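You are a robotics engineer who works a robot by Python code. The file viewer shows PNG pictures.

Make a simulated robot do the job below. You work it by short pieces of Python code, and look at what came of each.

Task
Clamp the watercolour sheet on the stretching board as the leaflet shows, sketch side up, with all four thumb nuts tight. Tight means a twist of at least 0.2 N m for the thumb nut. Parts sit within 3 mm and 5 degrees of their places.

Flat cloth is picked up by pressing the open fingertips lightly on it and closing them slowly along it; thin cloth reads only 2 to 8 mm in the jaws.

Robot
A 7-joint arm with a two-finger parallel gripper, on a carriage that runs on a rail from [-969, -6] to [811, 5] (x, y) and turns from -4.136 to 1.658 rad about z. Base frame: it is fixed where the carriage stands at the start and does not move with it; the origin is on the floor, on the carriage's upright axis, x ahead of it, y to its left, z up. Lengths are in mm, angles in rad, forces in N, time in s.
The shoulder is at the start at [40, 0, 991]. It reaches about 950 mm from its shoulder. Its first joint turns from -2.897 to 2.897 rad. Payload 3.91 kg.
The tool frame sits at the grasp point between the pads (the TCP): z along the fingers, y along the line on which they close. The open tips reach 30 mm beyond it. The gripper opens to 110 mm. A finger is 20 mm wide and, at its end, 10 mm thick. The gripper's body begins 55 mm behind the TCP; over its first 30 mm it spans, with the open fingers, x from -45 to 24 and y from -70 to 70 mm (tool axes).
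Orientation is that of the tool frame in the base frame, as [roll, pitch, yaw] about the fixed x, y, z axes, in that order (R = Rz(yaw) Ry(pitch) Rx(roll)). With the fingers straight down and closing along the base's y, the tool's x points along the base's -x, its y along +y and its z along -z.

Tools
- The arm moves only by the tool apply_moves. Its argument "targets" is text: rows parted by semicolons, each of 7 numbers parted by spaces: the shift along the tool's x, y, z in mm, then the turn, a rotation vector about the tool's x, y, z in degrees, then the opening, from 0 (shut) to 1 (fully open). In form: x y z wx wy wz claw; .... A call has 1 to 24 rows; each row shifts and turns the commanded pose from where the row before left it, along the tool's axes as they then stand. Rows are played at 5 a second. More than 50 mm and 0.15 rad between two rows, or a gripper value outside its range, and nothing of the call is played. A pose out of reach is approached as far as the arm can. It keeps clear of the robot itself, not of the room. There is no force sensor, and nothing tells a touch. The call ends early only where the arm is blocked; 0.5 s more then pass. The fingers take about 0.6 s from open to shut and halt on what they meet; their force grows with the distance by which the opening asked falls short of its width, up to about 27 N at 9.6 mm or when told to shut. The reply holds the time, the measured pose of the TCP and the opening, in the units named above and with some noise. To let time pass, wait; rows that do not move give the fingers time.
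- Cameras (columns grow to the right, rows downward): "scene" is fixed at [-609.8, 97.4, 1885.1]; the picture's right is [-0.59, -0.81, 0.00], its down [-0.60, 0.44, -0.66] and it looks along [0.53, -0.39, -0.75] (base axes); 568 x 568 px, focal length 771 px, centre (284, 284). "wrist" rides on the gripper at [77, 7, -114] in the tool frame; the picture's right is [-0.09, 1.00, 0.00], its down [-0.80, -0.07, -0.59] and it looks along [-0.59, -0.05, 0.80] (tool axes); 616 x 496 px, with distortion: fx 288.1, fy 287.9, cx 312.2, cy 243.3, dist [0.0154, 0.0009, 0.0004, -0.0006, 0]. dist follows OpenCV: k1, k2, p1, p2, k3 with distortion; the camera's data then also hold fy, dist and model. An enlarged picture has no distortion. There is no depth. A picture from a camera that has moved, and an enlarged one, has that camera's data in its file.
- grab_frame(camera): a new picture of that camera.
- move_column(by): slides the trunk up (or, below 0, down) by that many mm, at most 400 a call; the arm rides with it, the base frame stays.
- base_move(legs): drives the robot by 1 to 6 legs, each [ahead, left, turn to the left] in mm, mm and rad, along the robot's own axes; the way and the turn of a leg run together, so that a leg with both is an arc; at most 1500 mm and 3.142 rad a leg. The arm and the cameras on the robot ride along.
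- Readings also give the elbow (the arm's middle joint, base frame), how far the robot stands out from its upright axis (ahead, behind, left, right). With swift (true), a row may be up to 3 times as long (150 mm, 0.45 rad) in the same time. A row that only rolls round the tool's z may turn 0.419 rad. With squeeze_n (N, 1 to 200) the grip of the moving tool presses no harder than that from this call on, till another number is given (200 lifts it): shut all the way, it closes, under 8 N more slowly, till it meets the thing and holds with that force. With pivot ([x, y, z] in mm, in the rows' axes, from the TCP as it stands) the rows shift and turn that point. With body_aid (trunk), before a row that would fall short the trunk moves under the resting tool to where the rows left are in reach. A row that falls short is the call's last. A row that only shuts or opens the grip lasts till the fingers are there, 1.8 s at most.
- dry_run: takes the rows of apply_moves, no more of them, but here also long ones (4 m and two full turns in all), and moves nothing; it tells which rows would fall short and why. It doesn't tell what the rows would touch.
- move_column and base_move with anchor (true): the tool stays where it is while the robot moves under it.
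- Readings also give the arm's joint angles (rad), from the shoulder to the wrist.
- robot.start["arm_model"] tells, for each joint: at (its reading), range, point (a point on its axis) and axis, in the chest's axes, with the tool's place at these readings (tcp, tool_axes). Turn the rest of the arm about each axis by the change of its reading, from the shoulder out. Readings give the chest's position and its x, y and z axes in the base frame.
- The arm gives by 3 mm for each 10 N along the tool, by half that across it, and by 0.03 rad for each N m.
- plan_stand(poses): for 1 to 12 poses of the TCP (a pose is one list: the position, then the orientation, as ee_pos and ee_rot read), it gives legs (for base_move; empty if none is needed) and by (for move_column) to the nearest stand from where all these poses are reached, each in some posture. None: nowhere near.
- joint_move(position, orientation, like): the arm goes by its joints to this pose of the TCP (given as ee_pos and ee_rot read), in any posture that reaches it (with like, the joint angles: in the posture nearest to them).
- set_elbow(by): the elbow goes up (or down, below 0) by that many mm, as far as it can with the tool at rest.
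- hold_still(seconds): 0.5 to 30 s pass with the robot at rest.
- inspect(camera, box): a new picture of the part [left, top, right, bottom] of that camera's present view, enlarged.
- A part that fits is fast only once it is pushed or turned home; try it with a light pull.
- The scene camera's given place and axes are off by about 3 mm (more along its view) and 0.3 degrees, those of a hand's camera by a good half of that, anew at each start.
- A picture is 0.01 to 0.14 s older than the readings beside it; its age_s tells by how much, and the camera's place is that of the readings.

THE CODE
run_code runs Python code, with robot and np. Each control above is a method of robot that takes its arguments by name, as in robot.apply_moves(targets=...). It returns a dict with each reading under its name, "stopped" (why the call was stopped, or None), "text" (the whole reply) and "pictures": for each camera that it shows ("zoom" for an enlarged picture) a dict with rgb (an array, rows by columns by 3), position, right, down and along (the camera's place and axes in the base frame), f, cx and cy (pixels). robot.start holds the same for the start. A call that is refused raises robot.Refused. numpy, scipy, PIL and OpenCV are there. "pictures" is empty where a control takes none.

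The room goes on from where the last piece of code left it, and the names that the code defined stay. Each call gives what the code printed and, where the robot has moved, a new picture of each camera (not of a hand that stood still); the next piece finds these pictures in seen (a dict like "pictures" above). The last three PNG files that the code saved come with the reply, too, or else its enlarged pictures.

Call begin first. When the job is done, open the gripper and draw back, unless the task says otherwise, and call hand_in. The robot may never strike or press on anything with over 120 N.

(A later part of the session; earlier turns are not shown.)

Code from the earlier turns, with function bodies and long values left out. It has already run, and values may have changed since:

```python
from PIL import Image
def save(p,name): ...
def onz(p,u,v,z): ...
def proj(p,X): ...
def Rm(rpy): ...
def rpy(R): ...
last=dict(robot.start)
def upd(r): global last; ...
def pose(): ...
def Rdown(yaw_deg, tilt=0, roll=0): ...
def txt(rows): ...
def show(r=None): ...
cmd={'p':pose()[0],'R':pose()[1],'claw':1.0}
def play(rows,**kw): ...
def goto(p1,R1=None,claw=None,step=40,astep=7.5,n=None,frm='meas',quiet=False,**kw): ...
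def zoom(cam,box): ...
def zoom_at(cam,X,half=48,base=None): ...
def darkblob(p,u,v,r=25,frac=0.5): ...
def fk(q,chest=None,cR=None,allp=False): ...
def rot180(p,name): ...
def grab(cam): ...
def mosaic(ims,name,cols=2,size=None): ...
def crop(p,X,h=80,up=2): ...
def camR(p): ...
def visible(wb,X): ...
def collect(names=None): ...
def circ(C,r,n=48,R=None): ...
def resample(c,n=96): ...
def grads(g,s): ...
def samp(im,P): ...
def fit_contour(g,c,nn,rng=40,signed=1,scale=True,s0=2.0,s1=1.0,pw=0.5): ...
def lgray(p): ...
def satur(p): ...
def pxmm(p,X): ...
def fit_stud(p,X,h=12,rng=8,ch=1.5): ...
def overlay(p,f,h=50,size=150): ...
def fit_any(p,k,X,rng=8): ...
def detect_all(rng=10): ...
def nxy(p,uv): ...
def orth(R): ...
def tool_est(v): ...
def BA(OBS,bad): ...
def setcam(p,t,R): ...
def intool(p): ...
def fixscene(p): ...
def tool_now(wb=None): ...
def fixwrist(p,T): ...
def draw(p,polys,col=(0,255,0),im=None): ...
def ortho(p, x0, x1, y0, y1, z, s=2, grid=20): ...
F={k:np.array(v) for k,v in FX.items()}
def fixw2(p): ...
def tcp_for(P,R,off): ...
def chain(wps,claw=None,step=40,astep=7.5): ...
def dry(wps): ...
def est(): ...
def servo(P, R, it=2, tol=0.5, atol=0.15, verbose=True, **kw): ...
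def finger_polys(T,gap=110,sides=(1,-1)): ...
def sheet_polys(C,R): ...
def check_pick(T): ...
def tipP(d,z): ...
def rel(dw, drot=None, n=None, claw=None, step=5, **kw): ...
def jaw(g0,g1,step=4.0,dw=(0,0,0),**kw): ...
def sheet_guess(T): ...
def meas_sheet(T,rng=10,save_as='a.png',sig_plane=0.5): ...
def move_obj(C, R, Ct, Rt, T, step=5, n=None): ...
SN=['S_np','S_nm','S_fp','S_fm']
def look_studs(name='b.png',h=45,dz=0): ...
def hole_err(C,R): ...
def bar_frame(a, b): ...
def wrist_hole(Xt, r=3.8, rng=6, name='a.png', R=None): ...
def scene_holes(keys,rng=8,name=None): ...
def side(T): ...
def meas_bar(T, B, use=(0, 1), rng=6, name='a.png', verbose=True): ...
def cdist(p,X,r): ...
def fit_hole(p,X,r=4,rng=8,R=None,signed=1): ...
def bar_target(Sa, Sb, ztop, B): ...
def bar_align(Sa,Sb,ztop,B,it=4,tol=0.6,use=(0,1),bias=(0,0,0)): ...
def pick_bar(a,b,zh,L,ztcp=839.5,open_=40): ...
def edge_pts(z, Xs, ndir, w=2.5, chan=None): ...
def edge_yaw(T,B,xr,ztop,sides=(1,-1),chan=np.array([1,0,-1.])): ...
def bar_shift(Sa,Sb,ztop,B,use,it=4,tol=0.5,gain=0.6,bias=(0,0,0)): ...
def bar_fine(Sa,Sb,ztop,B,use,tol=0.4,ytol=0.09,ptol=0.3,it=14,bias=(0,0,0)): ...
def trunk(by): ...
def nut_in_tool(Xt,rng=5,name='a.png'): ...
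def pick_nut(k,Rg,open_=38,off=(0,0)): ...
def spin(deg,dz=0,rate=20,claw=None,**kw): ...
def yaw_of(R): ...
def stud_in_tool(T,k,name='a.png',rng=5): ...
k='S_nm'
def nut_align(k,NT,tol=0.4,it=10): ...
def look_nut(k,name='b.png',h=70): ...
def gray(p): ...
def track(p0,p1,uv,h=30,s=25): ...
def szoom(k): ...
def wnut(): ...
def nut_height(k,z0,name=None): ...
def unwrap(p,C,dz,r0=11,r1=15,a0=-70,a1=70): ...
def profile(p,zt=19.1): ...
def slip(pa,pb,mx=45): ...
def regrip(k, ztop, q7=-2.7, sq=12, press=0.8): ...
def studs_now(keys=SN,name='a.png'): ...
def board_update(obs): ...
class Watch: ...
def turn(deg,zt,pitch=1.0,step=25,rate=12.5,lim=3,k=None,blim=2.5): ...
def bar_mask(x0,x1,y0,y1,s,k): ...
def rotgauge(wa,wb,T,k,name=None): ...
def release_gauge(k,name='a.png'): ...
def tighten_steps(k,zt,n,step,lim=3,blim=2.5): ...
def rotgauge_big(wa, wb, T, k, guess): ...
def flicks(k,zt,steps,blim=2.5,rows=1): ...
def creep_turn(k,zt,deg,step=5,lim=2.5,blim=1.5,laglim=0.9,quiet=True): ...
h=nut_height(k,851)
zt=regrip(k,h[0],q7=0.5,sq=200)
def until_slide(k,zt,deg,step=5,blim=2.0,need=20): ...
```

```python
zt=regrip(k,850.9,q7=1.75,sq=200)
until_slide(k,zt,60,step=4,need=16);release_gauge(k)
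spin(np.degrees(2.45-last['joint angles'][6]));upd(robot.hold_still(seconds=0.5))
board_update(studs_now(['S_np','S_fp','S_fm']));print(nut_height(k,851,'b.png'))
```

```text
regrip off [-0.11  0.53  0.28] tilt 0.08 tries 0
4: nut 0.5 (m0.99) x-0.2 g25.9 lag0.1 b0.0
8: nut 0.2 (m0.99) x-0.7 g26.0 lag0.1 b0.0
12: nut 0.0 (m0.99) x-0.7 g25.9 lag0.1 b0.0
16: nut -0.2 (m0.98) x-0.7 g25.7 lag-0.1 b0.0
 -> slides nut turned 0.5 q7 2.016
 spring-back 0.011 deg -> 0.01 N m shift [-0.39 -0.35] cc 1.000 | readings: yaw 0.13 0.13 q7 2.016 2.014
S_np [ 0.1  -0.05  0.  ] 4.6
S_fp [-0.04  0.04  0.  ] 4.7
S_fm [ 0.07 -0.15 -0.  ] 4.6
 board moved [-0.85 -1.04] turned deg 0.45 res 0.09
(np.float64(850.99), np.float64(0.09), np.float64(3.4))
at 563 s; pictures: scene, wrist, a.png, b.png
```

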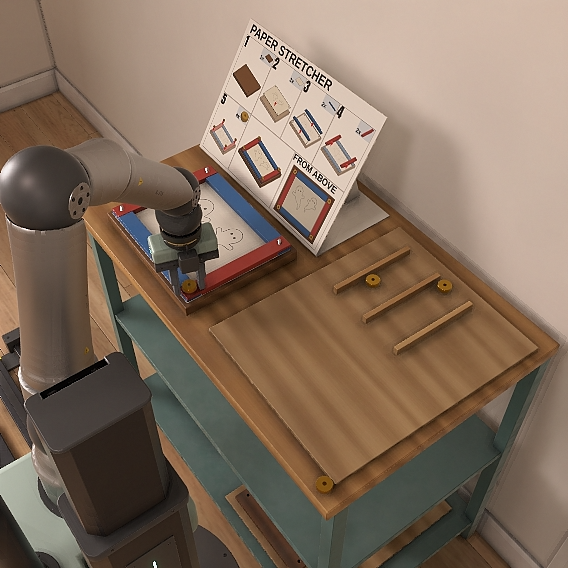

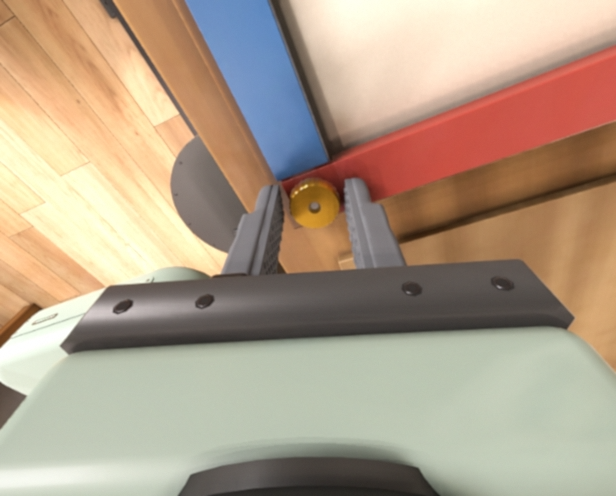

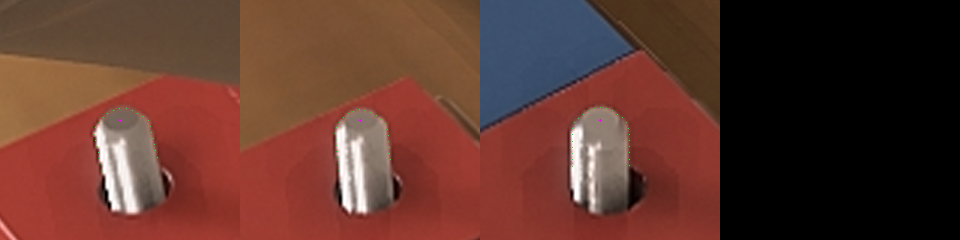

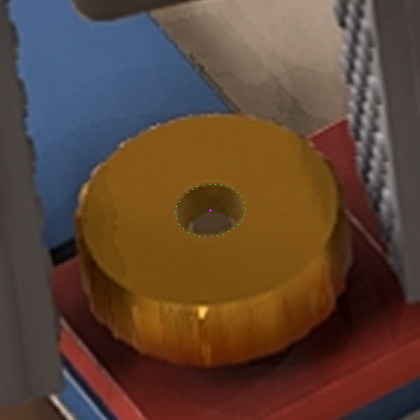

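```python
zt=regrip(k,850.95,q7=1.55,sq=200)
def sample(k,zt,n,step=4):
    res=[]
    for i in range(n):
        if cmd['claw']>0:
            play([[0,0,0,0,0,0,0]]*2,squeeze_n=200);cmd['claw']=0;upd(robot.hold_still(seconds=0.5))
        p0,C0=profile(wnut(),zt);g0=last['finger_gap']
        spin(step,rate=step+1e-6);upd(robot.hold_still(seconds=0.7));wa=grab('wrist');T=tool_now(wa)
        p1,C=profile(wnut(),zt);s=slip(p0,p1,mx=int(step+6));g=last['finger_gap']
        play([[0,0,0,0,0,0,34/110]]);cmd['claw']=34/110;upd(robot.hold_still(seconds=0.7))
        ang,sh,cc=rotgauge(wa,grab('wrist'),T,k)
        print('  yaw %.1f nut turned %.1f gap %.1f->%.1f x %.1f twist %.2f Nm side %.1f mm cc %.3f'%(yaw_of(T[1]),step-s[0],g0,g,C[0],-ang/0.03,np.linalg.norm(sh),cc))
        res.append((step-s[0],-ang/0.03))
    save(wnut(),'a.png');return np.array(res)
r=sample(k,zt,11)
```

```text
regrip off [ 0.27  0.07 -0.29] tilt 0.20 tries 3
  yaw 29.7 nut turned 0.8 gap 25.6->25.6 x 0.3 twist 0.02 Nm side 0.0 mm cc 1.000
  yaw 26.0 nut turned 1.8 gap 25.4->25.4 x 0.2 twist 0.28 Nm side 0.3 mm cc 1.000
  yaw 21.8 nut turned 1.2 gap 25.4->25.7 x -0.5 twist 0.00 Nm side 0.0 mm cc 1.000
  yaw 17.9 nut turned 0.8 gap 25.7->26.0 x -0.6 twist 0.32 Nm side 0.6 mm cc 1.000
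  yaw 13.9 nut turned 1.0 gap 25.9->26.1 x -0.0 twist 0.16 Nm side 0.0 mm cc 1.000
  yaw 9.7 nut turned 0.2 gap 26.0->26.0 x 0.1 twist 0.01 Nm side 0.4 mm cc 1.000
  yaw 5.7 nut turned 0.0 gap 25.9->25.8 x 0.6 twist 0.02 Nm side 0.3 mm cc 1.000
  yaw 1.5 nut turned -0.2 gap 25.8->25.7 x 0.1 twist 0.00 Nm side 0.0 mm cc 1.000
  yaw -2.2 nut turned 0.5 gap 25.3->25.4 x -0.7 twist 0.01 Nm side 0.0 mm cc 1.000
  yaw -5.9 nut turned 0.8 gap 25.1->25.5 x -0.1 twist 0.31 Nm side 1.0 mm cc 1.000
  yaw -10.2 nut turned 1.2 gap 25.3->25.9 x 0.3 twist 0.02 Nm side 0.0 mm cc 1.000
at 612 s; pictures: scene, wrist, a.png
```

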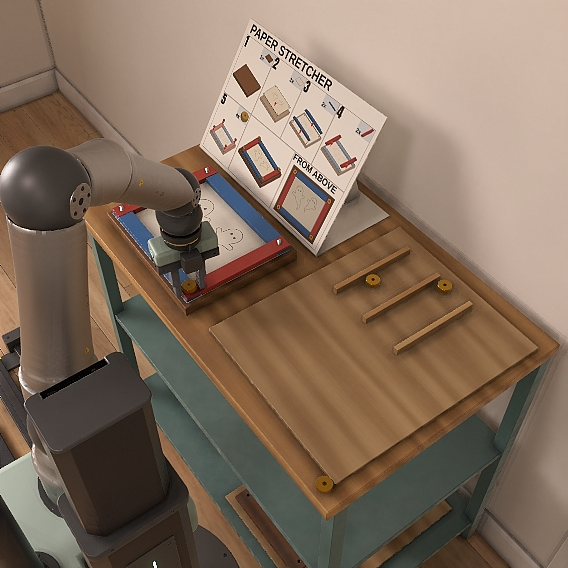

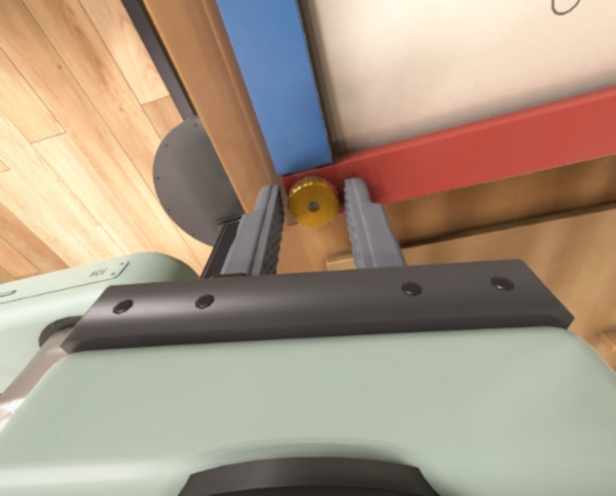

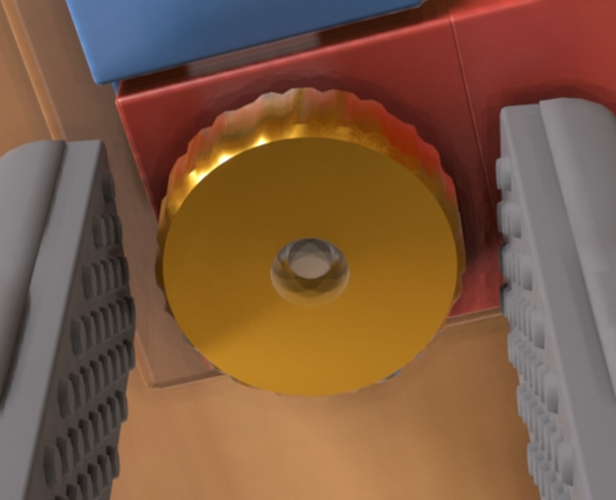

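```python
s=fixscene(grab('scene'))
print('wall foot',onz(s,482,540,0),onz(s,505,562,0),'table far corner',onz(s,560,345,800.2))
trunk(30);T=est();cmd.update(p=T[0],R=T[1]);print(last['chest position'],yaw_of(T[1]))
goto([226,-305,945],step=20,frm='cmd')
goto([F['n3'][0],F['n3'][1],930],Rdown(-1),step=30,frm='cmd',claw=38/110)
goto(F['n3']+[0,0,60],Rdown(-1),step=15,frm='cmd')
board_update(studs_now(['S_np','S_fp']))
```

```text
wall foot [-262.382 -782.009    0.   ] [-335.949 -786.939    0.   ] table far corner [-242.771 -779.123  800.2  ]
[-0.9, 1.1, 963.2] -10.182041771814095
t 614.9 pos [ 225.7 -305.2  946.6] err [-0.3 -0.2  1.6] aerr [-0.068  0.102 -0.017] gap 33.7 q [1.281, 0.028, 0.257, 2.203, -0.003, 0.906, 2.299]
t 617.8 pos [  56.8 -598.7  932. ] err [-0.148  1.413  2.   ] aerr [ 0.324  0.165 -0.318] gap 37.7 q [1.611, 0.634, 0.106, 1.354, -0.07, 1.162, 1.667]
t 619.0 pos [  57.  -598.8  882.2] err [ 0.052  1.313 -0.3  ] aerr [ 0.209  0.168 -0.318] gap 37.7 q [1.599, 0.684, 0.087, 1.412, -0.066, 1.052, 1.667]
S_np [0.13 0.04 0.  ] 4.7
S_fp [-0.04 -5.07  0.  ] 0.2
 board moved [-0.81 -3.48] turned deg 0.41 res 2.56
at 619 s; pictures: scene, wrist, a.png
```

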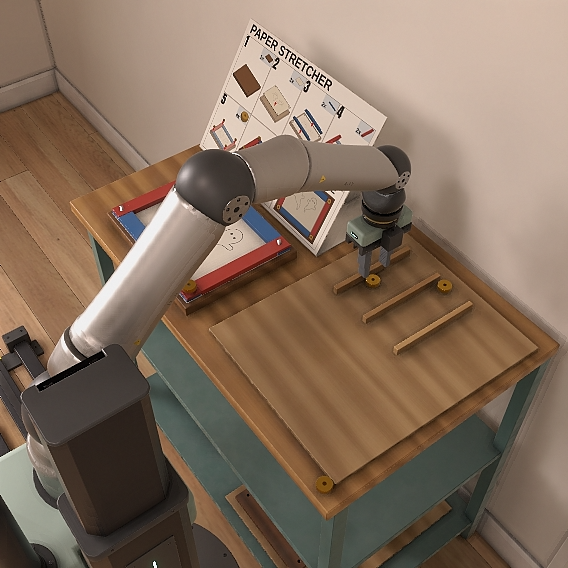

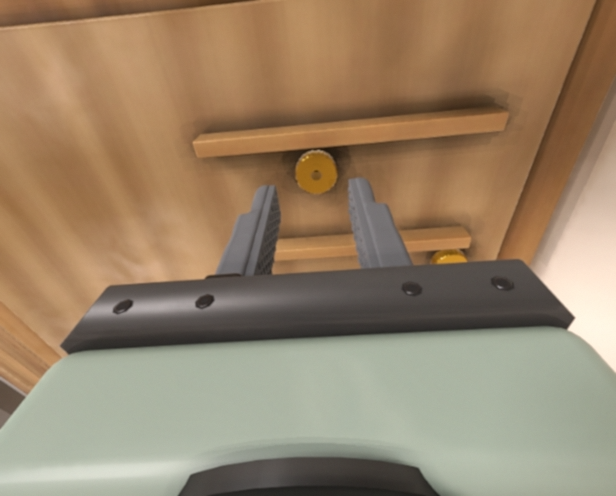

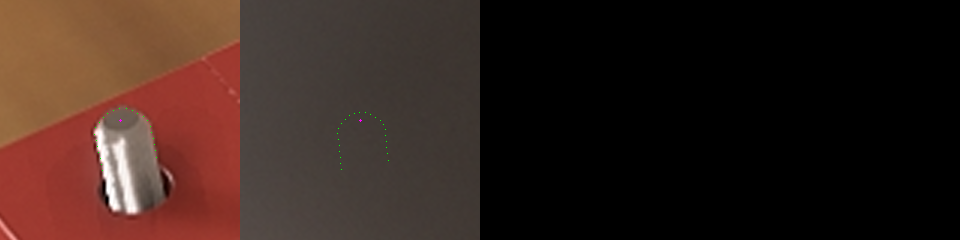

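```python
def studs_now(keys=SN,name='a.png'):
    ims=[];out={}
    for kk in keys:
        z=szoom(kk);f=fit_stud(z,F[kk],h=7,rng=6);X=onz(z,*f['uv'],F[kk][2])
        if f['s']>3.5: out[kk]=X
        ims.append(overlay(z,f,40,240))
    if name: mosaic(ims,name,4)
    print(' studs seen',list(out));return out
board_update(studs_now(['S_np','S_fm']))
NT=pick_nut('n3',Rdown(-1))
def carry_nut(k,NT,q7=-2.65):
    p=cmd['p'].copy()
    goto([p[0],p[1],945],step=12,frm='cmd',quiet=True)
    if p[1]<-480: goto([p[0]+20,-460,945],Rdown(yaw_of(cmd['R'])),step=20,frm='cmd',quiet=True)
    spin(np.degrees(0-last['joint angles'][6]),rate=15)
    goto([F[k][0],F[k][1],945],step=22,frm='cmd',quiet=True)
    spin(np.degrees(q7-last['joint angles'][6]),rate=15);show()
    T=est();T=servo([F[k][0],F[k][1],918],Rdown(yaw_of(T[1])),it=1,step=8)
    print(' nut in grip',nut_in_tool(NT,name=None)[0]-NT)
    return nut_align(k,NT)
k='S_fp'
T,e=carry_nut(k,NT)
```

```text
studs seen ['S_np', 'S_fm']
 board moved [-0.9  -0.78] turned deg 0.35 res 0.0
t 620.9 at [  57.155 -601.16   859.657] err [ 0.207 -1.047  0.157] aerr [0.209 0.111 0.211] gap 37.7 q [1.614, 0.721, 0.112, 1.419, -0.089, 1.011, 1.672]
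 nut off [  0.59   1.28 -18.16] score 3.2
 nut off [ -0.25   0.46 -18.69] score 3.1
 before closing [-0.4   -0.309 18.923]
t 625.1 pos [56.2, -601.2, 841.2] rot [-3.138, 0.003, -0.014] gap 26.3 q [1.616, 0.719, 0.115, 1.424, -0.091, 1.005, 1.676] stop None
 gripped [-0.475  0.085 18.961]
t 627.4 pos [56.5, -600.7, 870.7] rot [-3.14, 0.003, -0.014] gap 26.3 q [1.62, 0.719, 0.12, 1.424, -0.096, 1.007, 1.677] stop None
 lifted [-0.473  0.077 18.961]
t 641.3 pos [484.6, -509.8, 948.4] rot [-3.139, -0.007, -1.189] gap 26.3 q [1.237, 1.038, 0.998, 0.922, -0.815, 1.499, -2.456] stop None
t 643.9 at [ 482.774 -508.634  917.722] err [-0.341 -0.18  -0.278] aerr [-0.08   0.139 -0.095] gap 26.3 q [1.248, 1.059, 0.977, 0.965, -0.82, 1.449, -2.44]
 nut in grip [ 0.051 -0.016  0.   ]
 stud-nut [  0.66  -1.14 -35.61] map diff [-0.12 -0.92] tilt 0.17 score 3.8
 stud-nut [  0.65  -1.15 -35.58] map diff [-0.12 -0.92] tilt 0.17 score 3.9
 stud-nut [ -0.61  -0.13 -34.97] map diff [ 0.3  -0.85] tilt 0.14 score 3.9
 stud-nut [  0.74   0.17 -35.08] map diff [-0.   -0.74] tilt 0.13 score 3.8
 stud-nut [  0.72   0.19 -35.12] map diff [-0.03 -0.73] tilt 0.13 score 3.9
 stud-nut [ -0.49  -0.45 -35.5 ] map diff [ 0.1  -0.72] tilt 0.12 score 3.8
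 stud-nut [ -0.6    0.59 -35.51] map diff [ 0.27 -0.81] tilt 0.13 score 3.8
 stud-nut [  0.18   0.12 -36.03] map diff [ 0.34 -0.76] tilt 0.18 score 3.9
at 653 s; pictures: scene, wrist, a.png
```

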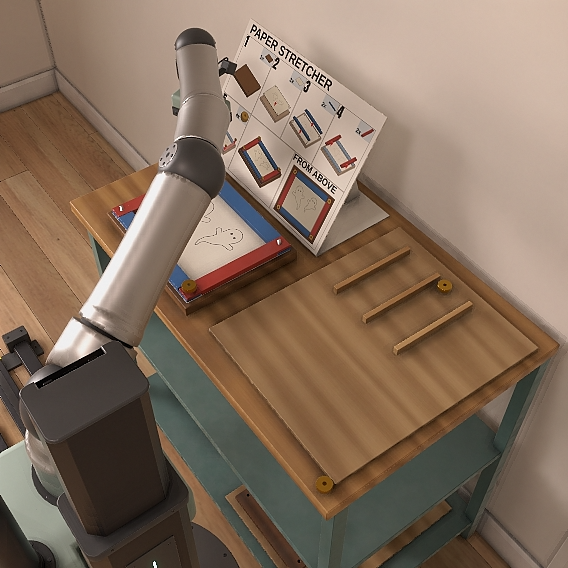

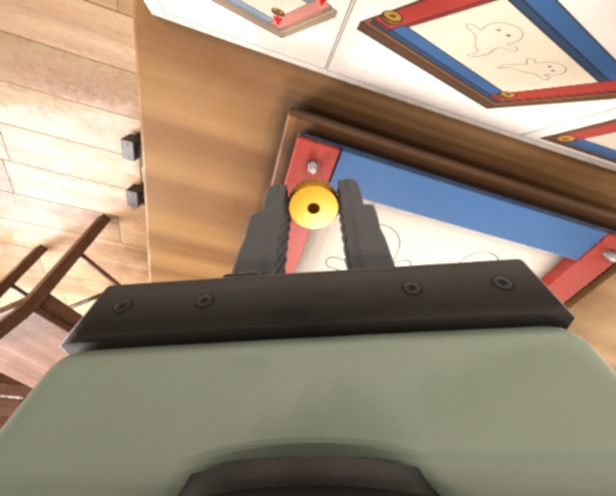

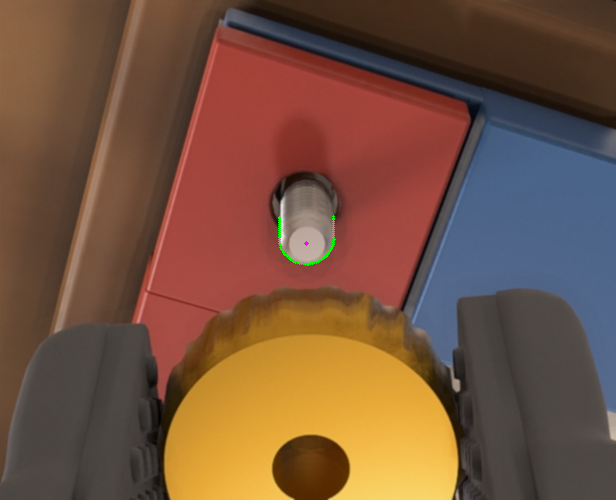

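```python
r=upd(robot.set_elbow(by=80));print(last['elbow'],last['joint angles'])
T,e=nut_align(k,NT)
def lower_nut(k,NT,e,top_goal=853.8):
    trunk(e[2]+1.5)
    for d in (-2,-2,-2):
        trunk(d);T=est();X,f=nut_in_tool(NT,name=None);print('  top %.1f'%(T[0][2]-NT[2]),'in grip',(X-NT)[:2].round(2))
        if abs(X[0]-NT[0])>0.5: print('  nut moved in the grip');return False
    d=top_goal-(T[0][2]-NT[2]);print('  last',d)
    if d<-5.5: print('  too high');return False
    trunk(d/2);trunk(d/2);T=est();X,f=nut_in_tool(NT,name=None);print('  top %.1f'%(T[0][2]-NT[2]),'in grip',(X-NT)[:2].round(2))
    return True
lower_nut(k,NT,e);look_nut(k);
```

```text
[243.6, -245.2, 1182.5] [0.894, 0.89, 0.087, 0.956, -0.072, 1.297, -2.77]
 stud-nut [  0.03   0.37 -36.68] map diff [ 0.04 -0.13] tilt 0.16 score 3.9
  top 861.9 in grip [ 0.05 -0.01]
  top 859.6 in grip [ 0.05 -0.01]
  top 857.8 in grip [ 0.05 -0.01]
  last -3.9750244824679157
  top 853.8 in grip [-0.04  0.02]
at 661 s; pictures: scene, wrist, a.png, b.png
```

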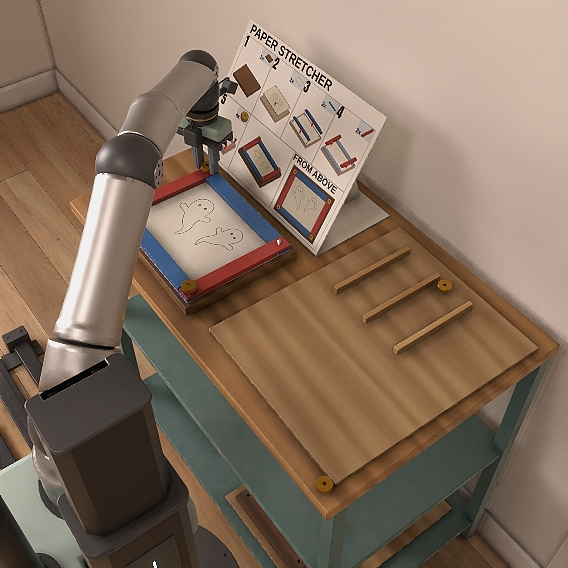

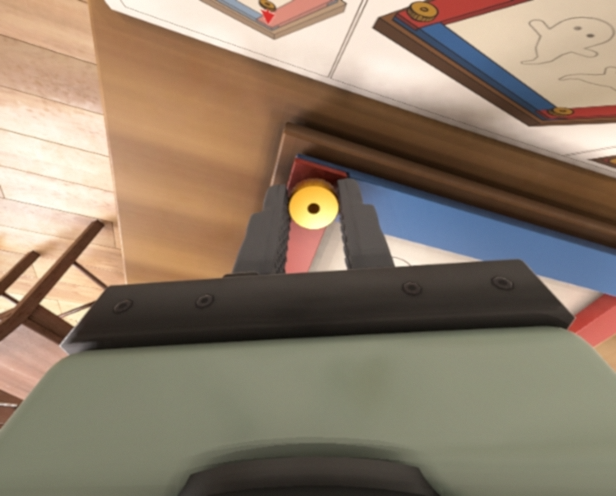

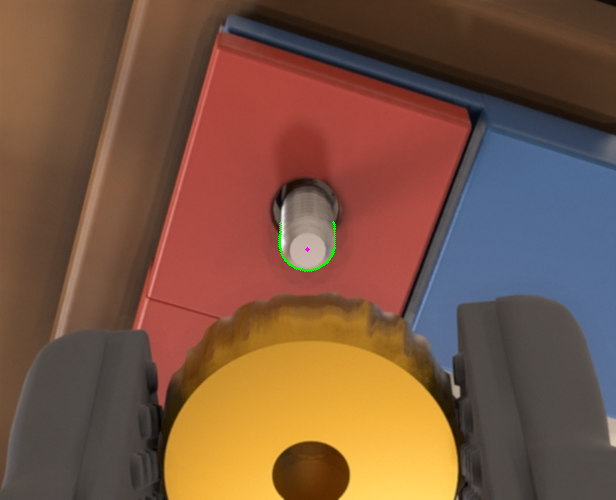

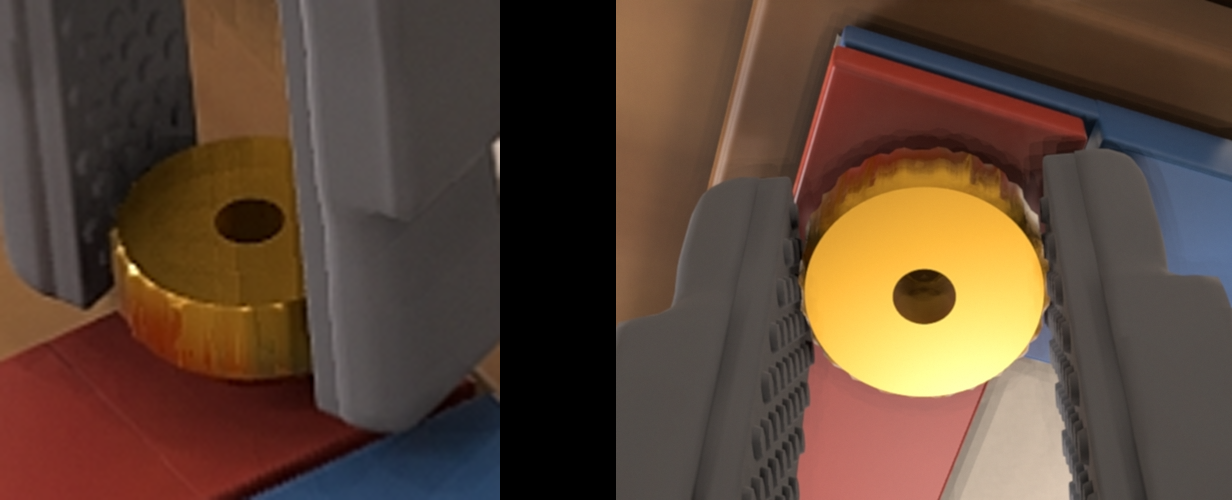

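```python
print(nut_height(k,855));trunk(-1);upd(robot.hold_still(seconds=0.5));print(nut_height(k,855))
def turn(deg,zt,k,pitch=1.0,step=100,rate=12.5,lim=12,blim=3):
    p0=profile(wnut(),zt)[0];done=0;W=Watch(k);ts=0
    while done<deg-1e-6:
        d=min(step,deg-done);spin(d,dz=pitch*d/360,rate=rate);done+=d
        upd(robot.hold_still(seconds=0.5));p1,C=profile(wnut(),zt);s=slip(p0,p1);b=W.check()
        print('  turned',round(done),'slip',s[0],s[1],'nut',C[:2].round(2),'z',last['ee_pos'][2],'q7',last['joint angles'][6],'gap',last['finger_gap'],'board',b)
        if abs(s[0])>lim or s[1]<0.6 or last['stopped']: return done,'slip'
        if b and max(b.values())>blim: return done,'board'
    return done,None
print(turn(315,NT[2],k,step=105));print(yaw_of(pose()[1]),nut_height(k,854,'a.png'))
```

```text
(np.float64(855.7), np.float64(0.04), np.float64(4.5))
(np.float64(855.7), np.float64(0.05), np.float64(4.5))
  turned 105 slip -0.25 0.98 nut [-0.45  0.1 ] z 873.4 q7 -1.079 gap 26.3 board {'S_np': 36.9, 'S_nm': 0.0, 'S_fm': 0.0}
(105, 'board')
-173.20514146804786 (np.float64(855.35), np.float64(-0.0), np.float64(4.4))
at 665 s; pictures: scene, wrist, a.png
```

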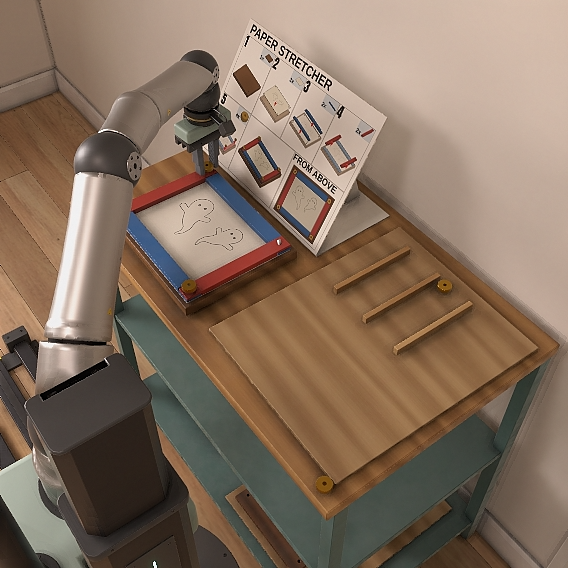

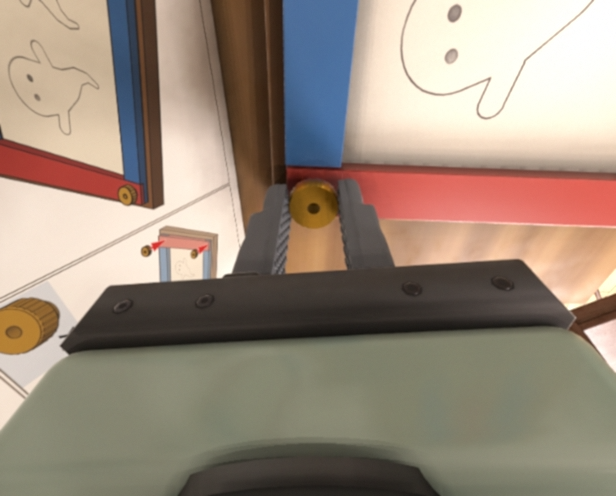

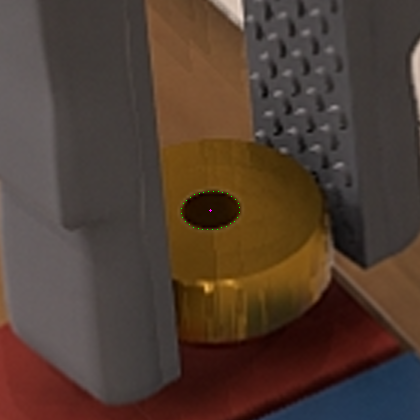

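```python
class Watch:
    def __init__(s,k):
        s.ref={};s.uv={}
        for kk in SN:
            if kk==k: continue
            z=szoom(kk);uv=proj(z,F[kk]-[0,0,8]);u,v=np.round(uv).astype(int);a=np.asarray(z['rgb']).astype(float)[v-45:v+45,u-45:u+45]
            red=((a[...,0]>2.2*a[...,1])&(a[...,0]>60)).mean();grey=((a.max(2)-a.min(2))<0.3*a.max(2)).mean()
            if red>0.12 and grey<0.2: s.ref[kk]=z;s.uv[kk]=uv
    def check(s):
        out={}
        for kk in s.ref:
            z=szoom(kk);d,m=track(s.ref[kk],z,s.uv[kk],h=45,s=80)
            if m>0.88: out[kk]=round(float(np.linalg.norm(d)/pxmm(z,F[kk])),1)
        return out
print(turn(210,NT[2],k,step=105));h=nut_height(k,854.8,'a.png');print(yaw_of(pose()[1]),h)
for i in range(2):
    zt=regrip(k,h[0],q7=-2.75,sq=200)
    res=turn(315,zt,k,step=105);h=nut_height(k,h[0]-0.9,'a.png');print(res,yaw_of(pose()[1]),h)
    if res[1] or h[2]<2: break
```

```text
turned 105 slip -0.25 0.99 nut [-0.38  0.08] z 873.1 q7 0.63 gap 26.3 board {'S_nm': 0.0, 'S_fm': 0.0}
  turned 210 slip -0.25 0.98 nut [-0.4   0.07] z 873.4 q7 2.356 gap 26.3 board {'S_nm': 0.1, 'S_fm': 0.0}
(210, None)
-23.548565379876834 (np.float64(854.8), np.float64(0.1), np.float64(4.3))
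 regrip off [-0.31  0.24 -0.06] tilt 0.32 tries 1
  turned 105 slip 0.25 0.96 nut [-0.14  0.18] z 871.8 q7 -0.712 gap 26.1 board {'S_nm': 0.0, 'S_fm': 0.0}
  turned 210 slip 0.5 0.97 nut [-0.23  0.15] z 873.5 q7 0.995 gap 26.1 board {'S_nm': 0.0, 'S_fm': 0.0}
  turned 315 slip 1.5 0.96 nut [-0.2   0.13] z 872.3 q7 2.73 gap 26.0 board {'S_nm': 0.1, 'S_fm': 0.0}
(315, None) -46.46687718510977 (np.float64(853.95), np.float64(0.1), np.float64(4.2))
 regrip off [ 0.51  0.19 -0.61] tilt 0.17 tries 1
  turned 105 slip 0.0 0.97 nut [-0.21  0.21] z 872.9 q7 -0.695 gap 25.6 board {'S_nm': 0.0, 'S_fm': 0.0}
  turned 210 slip -1.75 0.98 nut [-0.14  0.11] z 873.0 q7 1.012 gap 25.4 board {'S_nm': 0.0, 'S_fm': 0.0}
  turned 315 slip -2.25 0.98 nut [-0.17  0.17] z 873.5 q7 2.747 gap 25.4 board {'S_nm': 0.1, 'S_fm': 0.0}
(315, None) -47.21172231877983 (np.float64(853.04), np.float64(0.14), np.float64(4.0))
at 700 s; pictures: scene, wrist, a.png
```

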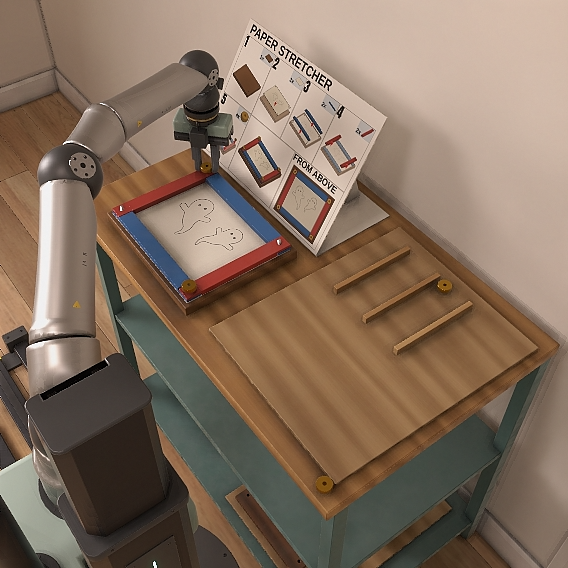

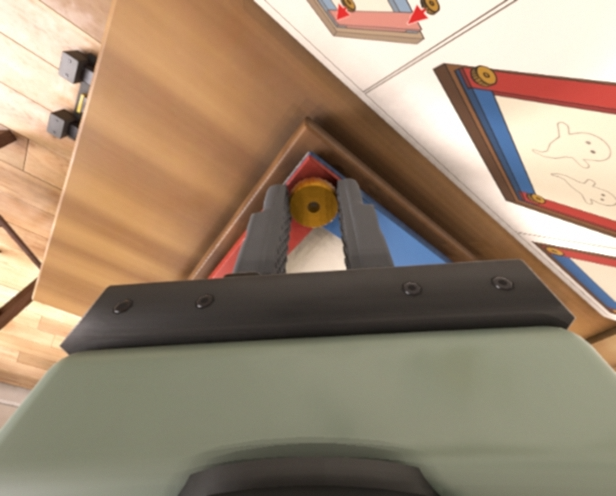

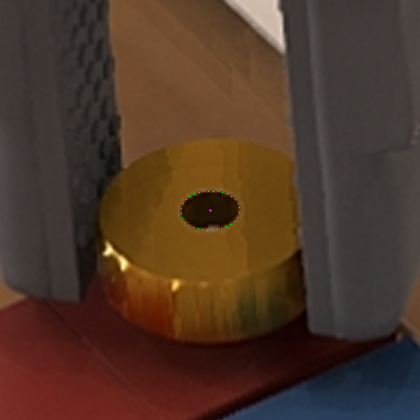

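```python
print(last['elbow'],last['joint angles'])
zt=regrip(k,h[0],q7=-2.75,sq=200)
res=turn(305,zt,k,step=102);h=nut_height(k,h[0]-0.9,'a.png');print(res,yaw_of(pose()[1]),h)
if not res[1]:
    zt=regrip(k,h[0],q7=-2.75,sq=200)
    res=turn(300,zt,k,step=25);h2=nut_height(k,h[0]-0.8,'a.png');print(res,yaw_of(pose()[1]),h2)
print(last['elbow'],last['joint angles'])
```

```text
[332.3, -178.3, 1095.8] [0.461, 1.068, -0.991, 0.956, 0.833, 1.456, 2.747]
 regrip off [-0.42  0.06  0.09] tilt 0.23 tries 5
  turned 102 slip 0.75 0.97 nut [0.11 0.2 ] z 872.4 q7 -0.74 gap 25.9 board {'S_nm': 0.0, 'S_fm': 0.0}
  turned 204 slip 1.25 0.97 nut [0.21 0.09] z 871.1 q7 0.915 gap 25.8 board {'S_nm': 0.0, 'S_fm': 0.0}
  turned 305 slip 3.5 0.97 nut [0.24 0.16] z 871.9 q7 2.58 gap 25.8 board {'S_nm': 0.1, 'S_fm': 0.3}
(305, None) -37.07036934496426 (np.float64(852.18), np.float64(0.67), np.float64(4.3))
 regrip off [0.21 0.39 0.11] tilt 0.37 tries 5
  turned 25 slip 0.25 0.98 nut [-0.4   0.15] z 870.2 q7 -2.009 gap 26.2 board {'S_nm': 0.0, 'S_fm': 0.0}
  turned 50 slip 0.25 0.95 nut [-0.4   0.14] z 870.1 q7 -1.597 gap 26.2 board {'S_nm': 0.0, 'S_fm': 0.0}
  turned 75 slip 0.0 0.98 nut [-0.39  0.1 ] z 870.2 q7 -1.194 gap 26.2 board {'S_nm': 0.0, 'S_fm': 0.0}
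  turned 100 slip 0.25 0.98 nut [-0.34  0.16] z 870.2 q7 -0.801 gap 26.2 board {'S_nm': 0.0, 'S_fm': 0.0}
  turned 125 slip 0.25 0.98 nut [-0.32  0.17] z 870.1 q7 -0.394 gap 26.2 board {'S_nm': 0.0, 'S_fm': 0.0}
  turned 150 slip 0.25 0.97 nut [-0.3   0.12] z 870.1 q7 0.017 gap 26.2 board {'S_nm': 0.0, 'S_fm': 0.0}
  turned 175 slip 1.25 0.98 nut [-0.11  0.11] z 870.5 q7 0.424 gap 26.2 board {'S_nm': 0.0, 'S_fm': 0.0}
  turned 200 slip 6.75 0.96 nut [1.   0.12] z 870.1 q7 0.836 gap 25.5 board {'S_nm': 0.0, 'S_fm': 0.0}
  turned 225 slip 12.25 0.95 nut [0.56 0.12] z 868.5 q7 1.237 gap 25.5 board {'S_nm': 0.1, 'S_fm': 0.0}
(225, 'slip') 43.487496650429485 (np.float64(847.64), np.float64(-3.33), np.float64(0.6))
[314.5, -191.6, 1109.5] [0.534, 0.993, -0.756, 0.962, 0.625, 1.382, 1.237]
at 743 s; pictures: scene, wrist, a.png
```

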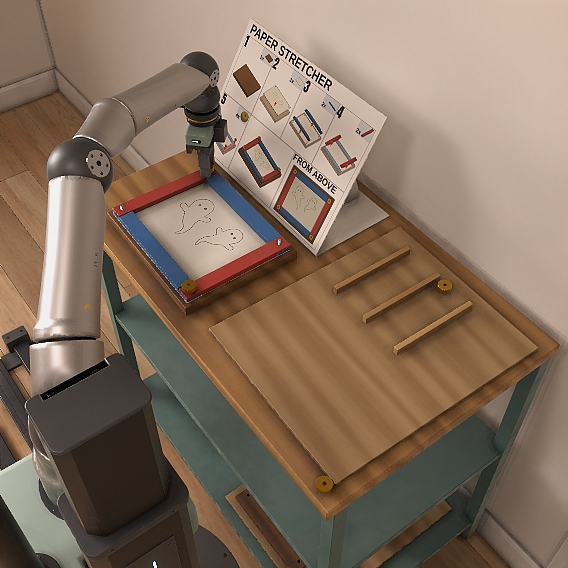

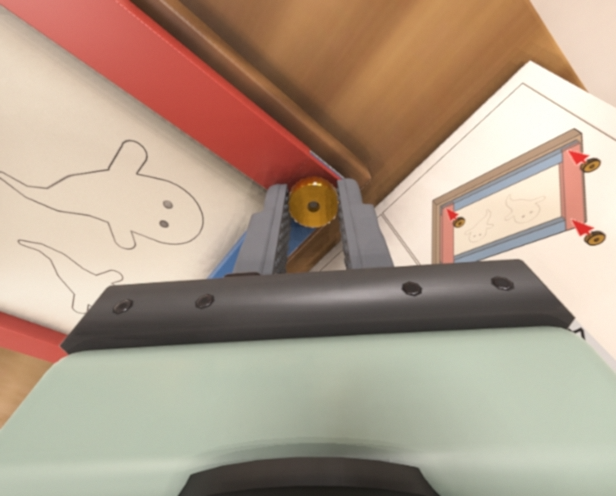

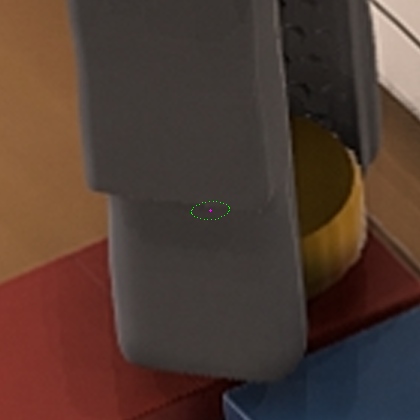

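```python
play([[0,0,0,0,0,0,34/110]]);cmd['claw']=34/110;rel([0,0,1.2],n=2)
board_update(studs_now(['S_np','S_fm']))
zt=regrip(k,851.5,q7=-1.5,sq=200);print(yaw_of(pose()[1]))
until_slide(k,zt,160,step=5,need=30);print(yaw_of(pose()[1]));release_gauge(k)
```

```text
studs seen ['S_np', 'S_fm']
 board moved [-1.04 -1.17] turned deg 0.22 res 0.02
 regrip off [ 0.38  0.31 -0.66] tilt 0.21 tries 0
-159.5687459439343
5: nut 0.0 (m0.99) x-0.6 g25.2 lag-0.0 b0.0
10: nut 3.5 (m1.00) x-0.7 g25.2 lag0.0 b0.0
15: nut 4.5 (m1.00) x-0.7 g25.2 lag0.1 b0.0
20: nut 4.5 (m1.00) x-0.6 g25.1 lag0.2 b0.0
25: nut 4.5 (m1.00) x-0.5 g25.1 lag0.2 b0.0
30: nut 4.5 (m1.00) x-0.4 g25.1 lag0.2 b0.0
35: nut 4.5 (m1.00) x-0.4 g25.1 lag0.2 b0.0
40: nut 4.5 (m1.00) x-0.3 g25.2 lag0.3 b0.0
45: nut 4.8 (m1.00) x-0.3 g25.2 lag0.1 b0.0
50: nut 5.0 (m1.00) x-0.3 g25.2 lag0.1 b0.0
55: nut 4.8 (m1.00) x-0.3 g25.2 lag0.3 b0.0
60: nut 4.8 (m1.00) x-0.2 g25.2 lag0.3 b0.0
65: nut 4.8 (m1.00) x-0.2 g25.2 lag-0.1 b0.0
70: nut 4.8 (m1.00) x-0.2 g25.2 lag0.1 b0.1
75: nut 5.0 (m1.00) x-0.2 g25.2 lag0.2 b0.1
80: nut 5.0 (m1.00) x-0.2 g25.2 lag0.2 b0.1
85: nut 5.0 (m1.00) x-0.2 g25.2 lag-0.1 b0.1
90: nut 4.8 (m1.00) x-0.2 g25.2 lag0.3 b0.1
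95: nut 4.0 (m0.99) x0.0 g25.5 lag-0.0 b0.1
100: nut 4.5 (m0.99) x0.1 g25.5 lag0.2 b0.1
105: nut 0.5 (m0.97) x0.9 g25.8 lag0.1 b0.0
110: nut 0.5 (m0.99) x-0.0 g25.8 lag0.3 b0.0
115: nut 0.2 (m0.97) x0.7 g25.8 lag0.3 b0.0
120: nut -0.2 (m0.97) x1.1 g25.8 lag-0.1 b0.1
125: nut 0.2 (m0.99) x1.6 g25.6 lag0.2 b0.1
130: nut 1.0 (m0.98) x1.2 g25.6 lag0.0 b0.1
 -> slides nut turned 89.8 q7 0.808
70.47380880109125
 spring-back 0.005 deg -> 0.00 N m shift [ 0.25 -0.3 ] cc 1.000 | readings: yaw 1.23 1.23 q7 0.808 0.808
at 780 s; pictures: scene, wrist, a.png
```

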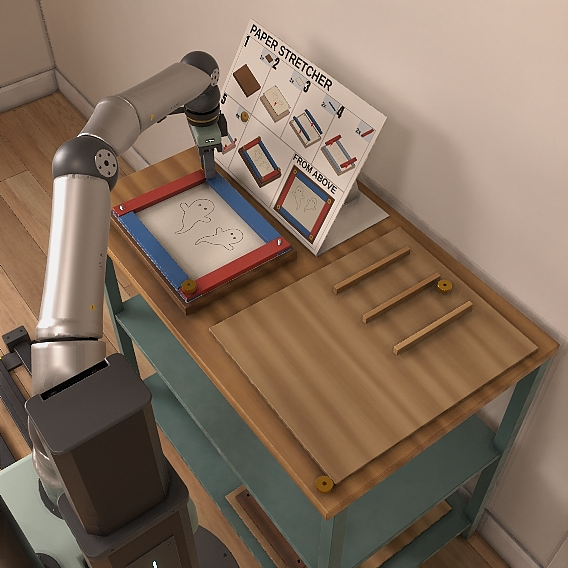

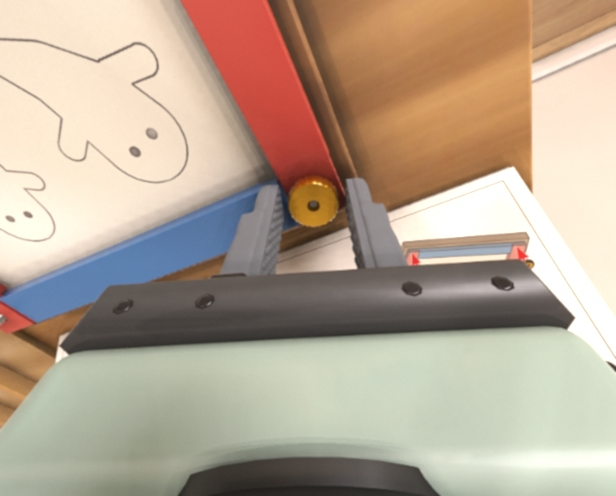

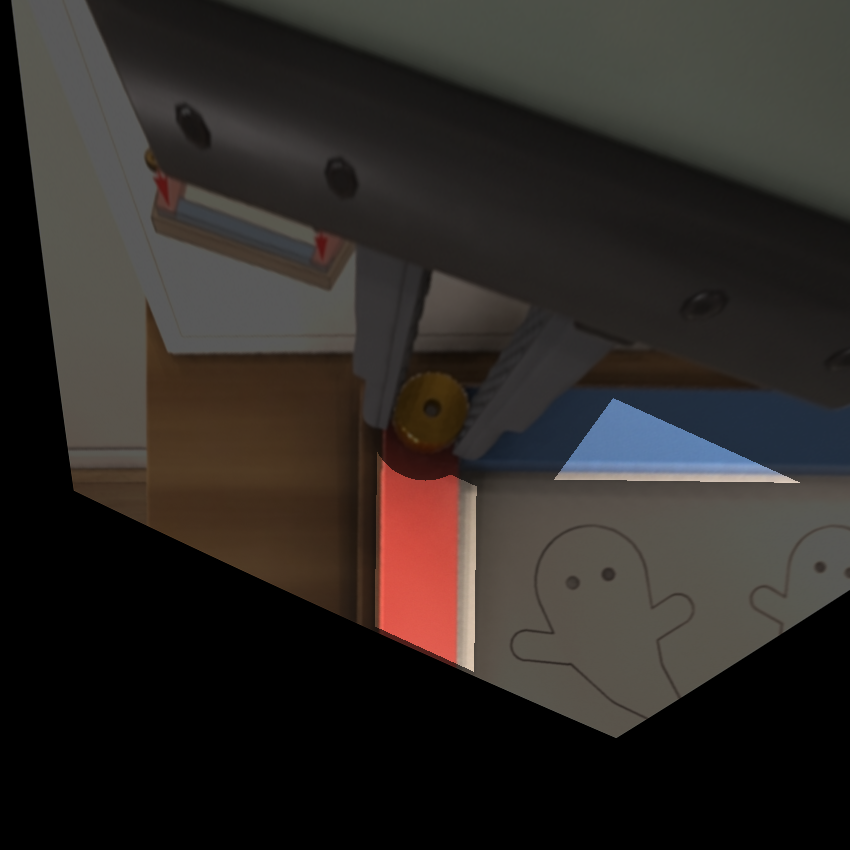

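```python
zt=regrip(k,851.2,q7=-0.5,sq=200);print(yaw_of(pose()[1]))
r=sample(k,zt,11)
spin(np.degrees(-0.6-last['joint angles'][6]));upd(robot.hold_still(seconds=0.5))
board_update(studs_now(['S_np','S_fm']));print(nut_height(k,851,'b.png'))
```

```text
regrip off [0.32 0.13 0.28] tilt 0.39 tries 1
145.13020950663753
  yaw 141.3 nut turned 0.5 gap 25.9->25.8 x 0.4 twist 0.01 Nm side 0.0 mm cc 1.000
  yaw 137.3 nut turned 0.0 gap 25.6->25.5 x 0.4 twist -0.02 Nm side 0.9 mm cc 1.000
  yaw 133.6 nut turned 0.5 gap 25.6->25.1 x 0.4 twist 0.29 Nm side 0.1 mm cc 1.000
  yaw 129.6 nut turned 1.2 gap 25.3->25.3 x 0.1 twist 0.32 Nm side 0.0 mm cc 1.000
  yaw 125.5 nut turned 3.5 gap 25.6->25.6 x 0.2 twist 0.02 Nm side 0.0 mm cc 1.000
  yaw 121.7 nut turned 3.8 gap 25.6->25.6 x 0.2 twist 0.31 Nm side 0.0 mm cc 1.000
  yaw 117.4 nut turned 4.0 gap 25.3->25.3 x 0.2 twist 0.03 Nm side 0.9 mm cc 1.000
  yaw 113.7 nut turned 3.5 gap 25.5->25.5 x -0.2 twist 0.30 Nm side 0.8 mm cc 1.000
  yaw 109.6 nut turned 1.2 gap 25.5->25.8 x -0.1 twist 0.01 Nm side 0.0 mm cc 1.000
  yaw 105.6 nut turned 0.8 gap 25.9->25.8 x 0.0 twist 0.31 Nm side 0.0 mm cc 1.000
  yaw 101.5 nut turned 0.8 gap 25.9->26.0 x 0.1 twist 0.00 Nm side 0.0 mm cc 1.000
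 studs seen ['S_fm']
 board moved [-0.61 -1.89] turned deg 0.01 res 0.0
(np.float64(851.07), np.float64(-0.59), np.float64(4.3))
at 829 s; pictures: scene, wrist, a.png, b.png
```

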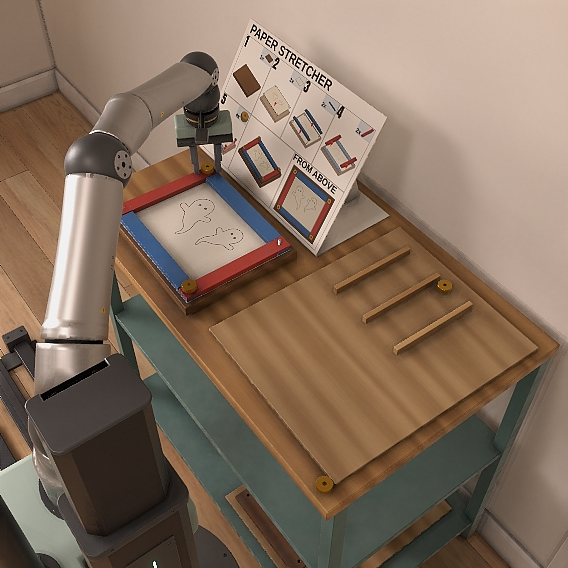

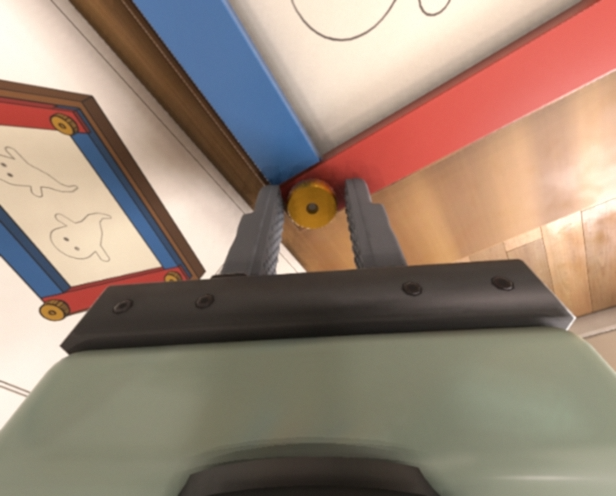

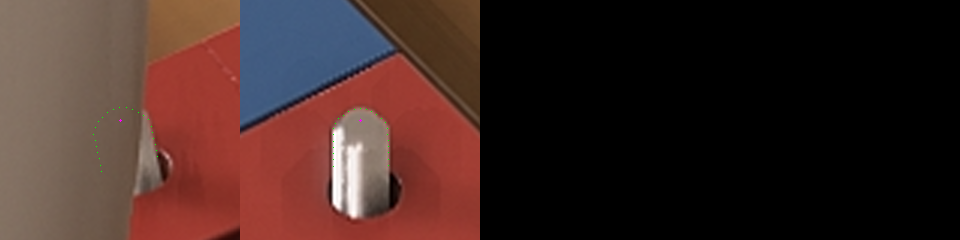

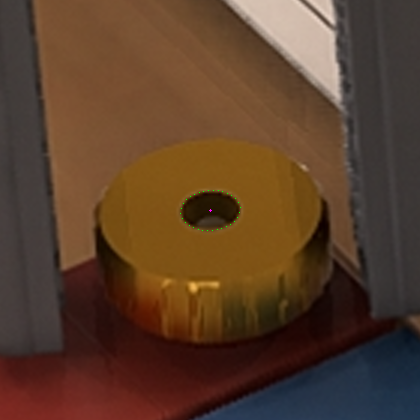

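```python
trunk(18)
for i in range(10):
    play([[0,0,0,0,0,0,26/110]]*2);cmd['claw']=26/110;upd(robot.hold_still(seconds=0.5));w0=grab('wrist');T0=tool_now(w0)
    spin(4,rate=4.01);upd(robot.hold_still(seconds=0.7));wa=grab('wrist');T=tool_now(wa);a0=rotgauge_big(w0,wa,T0,k,4)[0]
    play([[0,0,0,0,0,0,34/110]]);cmd['claw']=34/110;upd(robot.hold_still(seconds=0.7))
    ang,sh,cc=rotgauge(wa,grab('wrist'),T,k)
    print('  yaw %.1f turned %.2f jump at release %.3f deg side %.1f mm cc %.3f'%(yaw_of(T[1]),np.degrees(a0),-np.degrees(ang),np.linalg.norm(sh),cc))
save(wnut(),'a.png')
```

```text
yaw 148.9 turned 3.98 jump at release -0.007 deg side 0.0 mm cc 1.000
  yaw 144.9 turned 3.93 jump at release 0.008 deg side 0.0 mm cc 1.000
  yaw 141.0 turned 4.05 jump at release -0.012 deg side 0.0 mm cc 1.000
  yaw 137.0 turned 4.08 jump at release -0.013 deg side 0.0 mm cc 1.000
  yaw 133.0 turned 4.09 jump at release -0.014 deg side 0.0 mm cc 1.000
  yaw 128.9 turned 4.08 jump at release -0.014 deg side 0.0 mm cc 1.000
  yaw 124.9 turned 4.04 jump at release -0.010 deg side 0.0 mm cc 1.000
  yaw 120.9 turned 4.05 jump at release -0.014 deg side 0.0 mm cc 1.000
  yaw 116.9 turned 4.08 jump at release 0.000 deg side 0.0 mm cc 1.000
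  yaw 112.9 turned 4.04 jump at release -0.006 deg side 0.0 mm cc 1.000
at 867 s; pictures: scene, wrist, a.png
```

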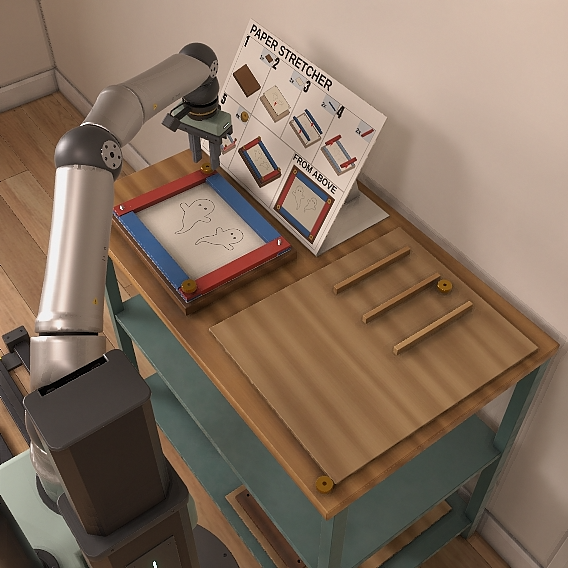

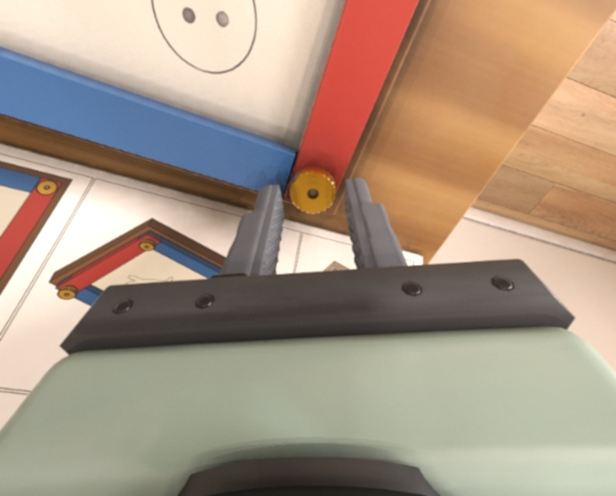

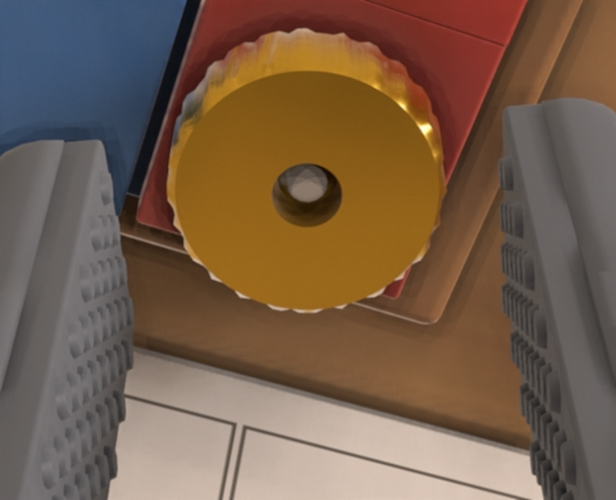

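```python
def board_now():
    o=studs_now([kk for kk in SN if kk not in DONE],name=None)
    for kk in DONE:
        X=np.array([F[kk][0],F[kk][1],DONE[kk]]);z=szoom(kk);f=fit_hole(z,X,3.25,5)
        if f['s']>3.0: o[kk]=onz(z,*f['uv'],X[2])
    print(' seen',list(o))
    if len(o)>=2: board_update(o)
DONE={'S_nm':851.0}
trunk(20);T=est();cmd.update(p=T[0],R=T[1]);print(last['chest position'])
goto([470,-470,950],Rdown(60),step=25,frm='cmd',claw=38/110)
board_now();print(nut_height('S_fp',851.2))
goto([100,-500,950],Rdown(-1),step=30,frm='cmd')
goto([-32,-660,900],Rdown(-1),step=20,frm='cmd')
T=est();w=fixwrist(grab('wrist'),T)
Image.fromarray(ortho(w,-120,60,-830,-640,800.2,4,10)).save('a.png')
```

```text
[0.2, 0.0, 964.2]
t 870.8 pos [ 470.  -471.   951.2] err [ 0.  -1.   1.2] aerr [ 0.074 -0.215 -0.183] gap 38.2 q [0.454, 0.834, -0.744, 1.131, 0.541, 1.361, 0.965]
 studs seen ['S_np', 'S_fm']
 seen ['S_np', 'S_fm', 'S_nm']
 board moved [-0.95 -1.46] turned deg 0.18 res 0.1
(np.float64(851.4), np.float64(0.12), np.float64(4.4))
t 873.9 pos [ 102.  -499.   949.9] err [ 2.   1.  -0.1] aerr [ 0.093  0.113 -0.089] gap 38.2 q [0.656, 0.625, -1.11, 1.731, 0.6, 1.176, 1.227]
t 876.6 pos [ -32.5 -657.3  901.4] err [-0.5  2.7  1.4] aerr [ 0.153  0.226 -0.089] gap 38.2 q [1.271, 1.005, -0.902, 1.065, 0.738, 1.374, 1.115]
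at 877 s; pictures: scene, wrist, a.png
```

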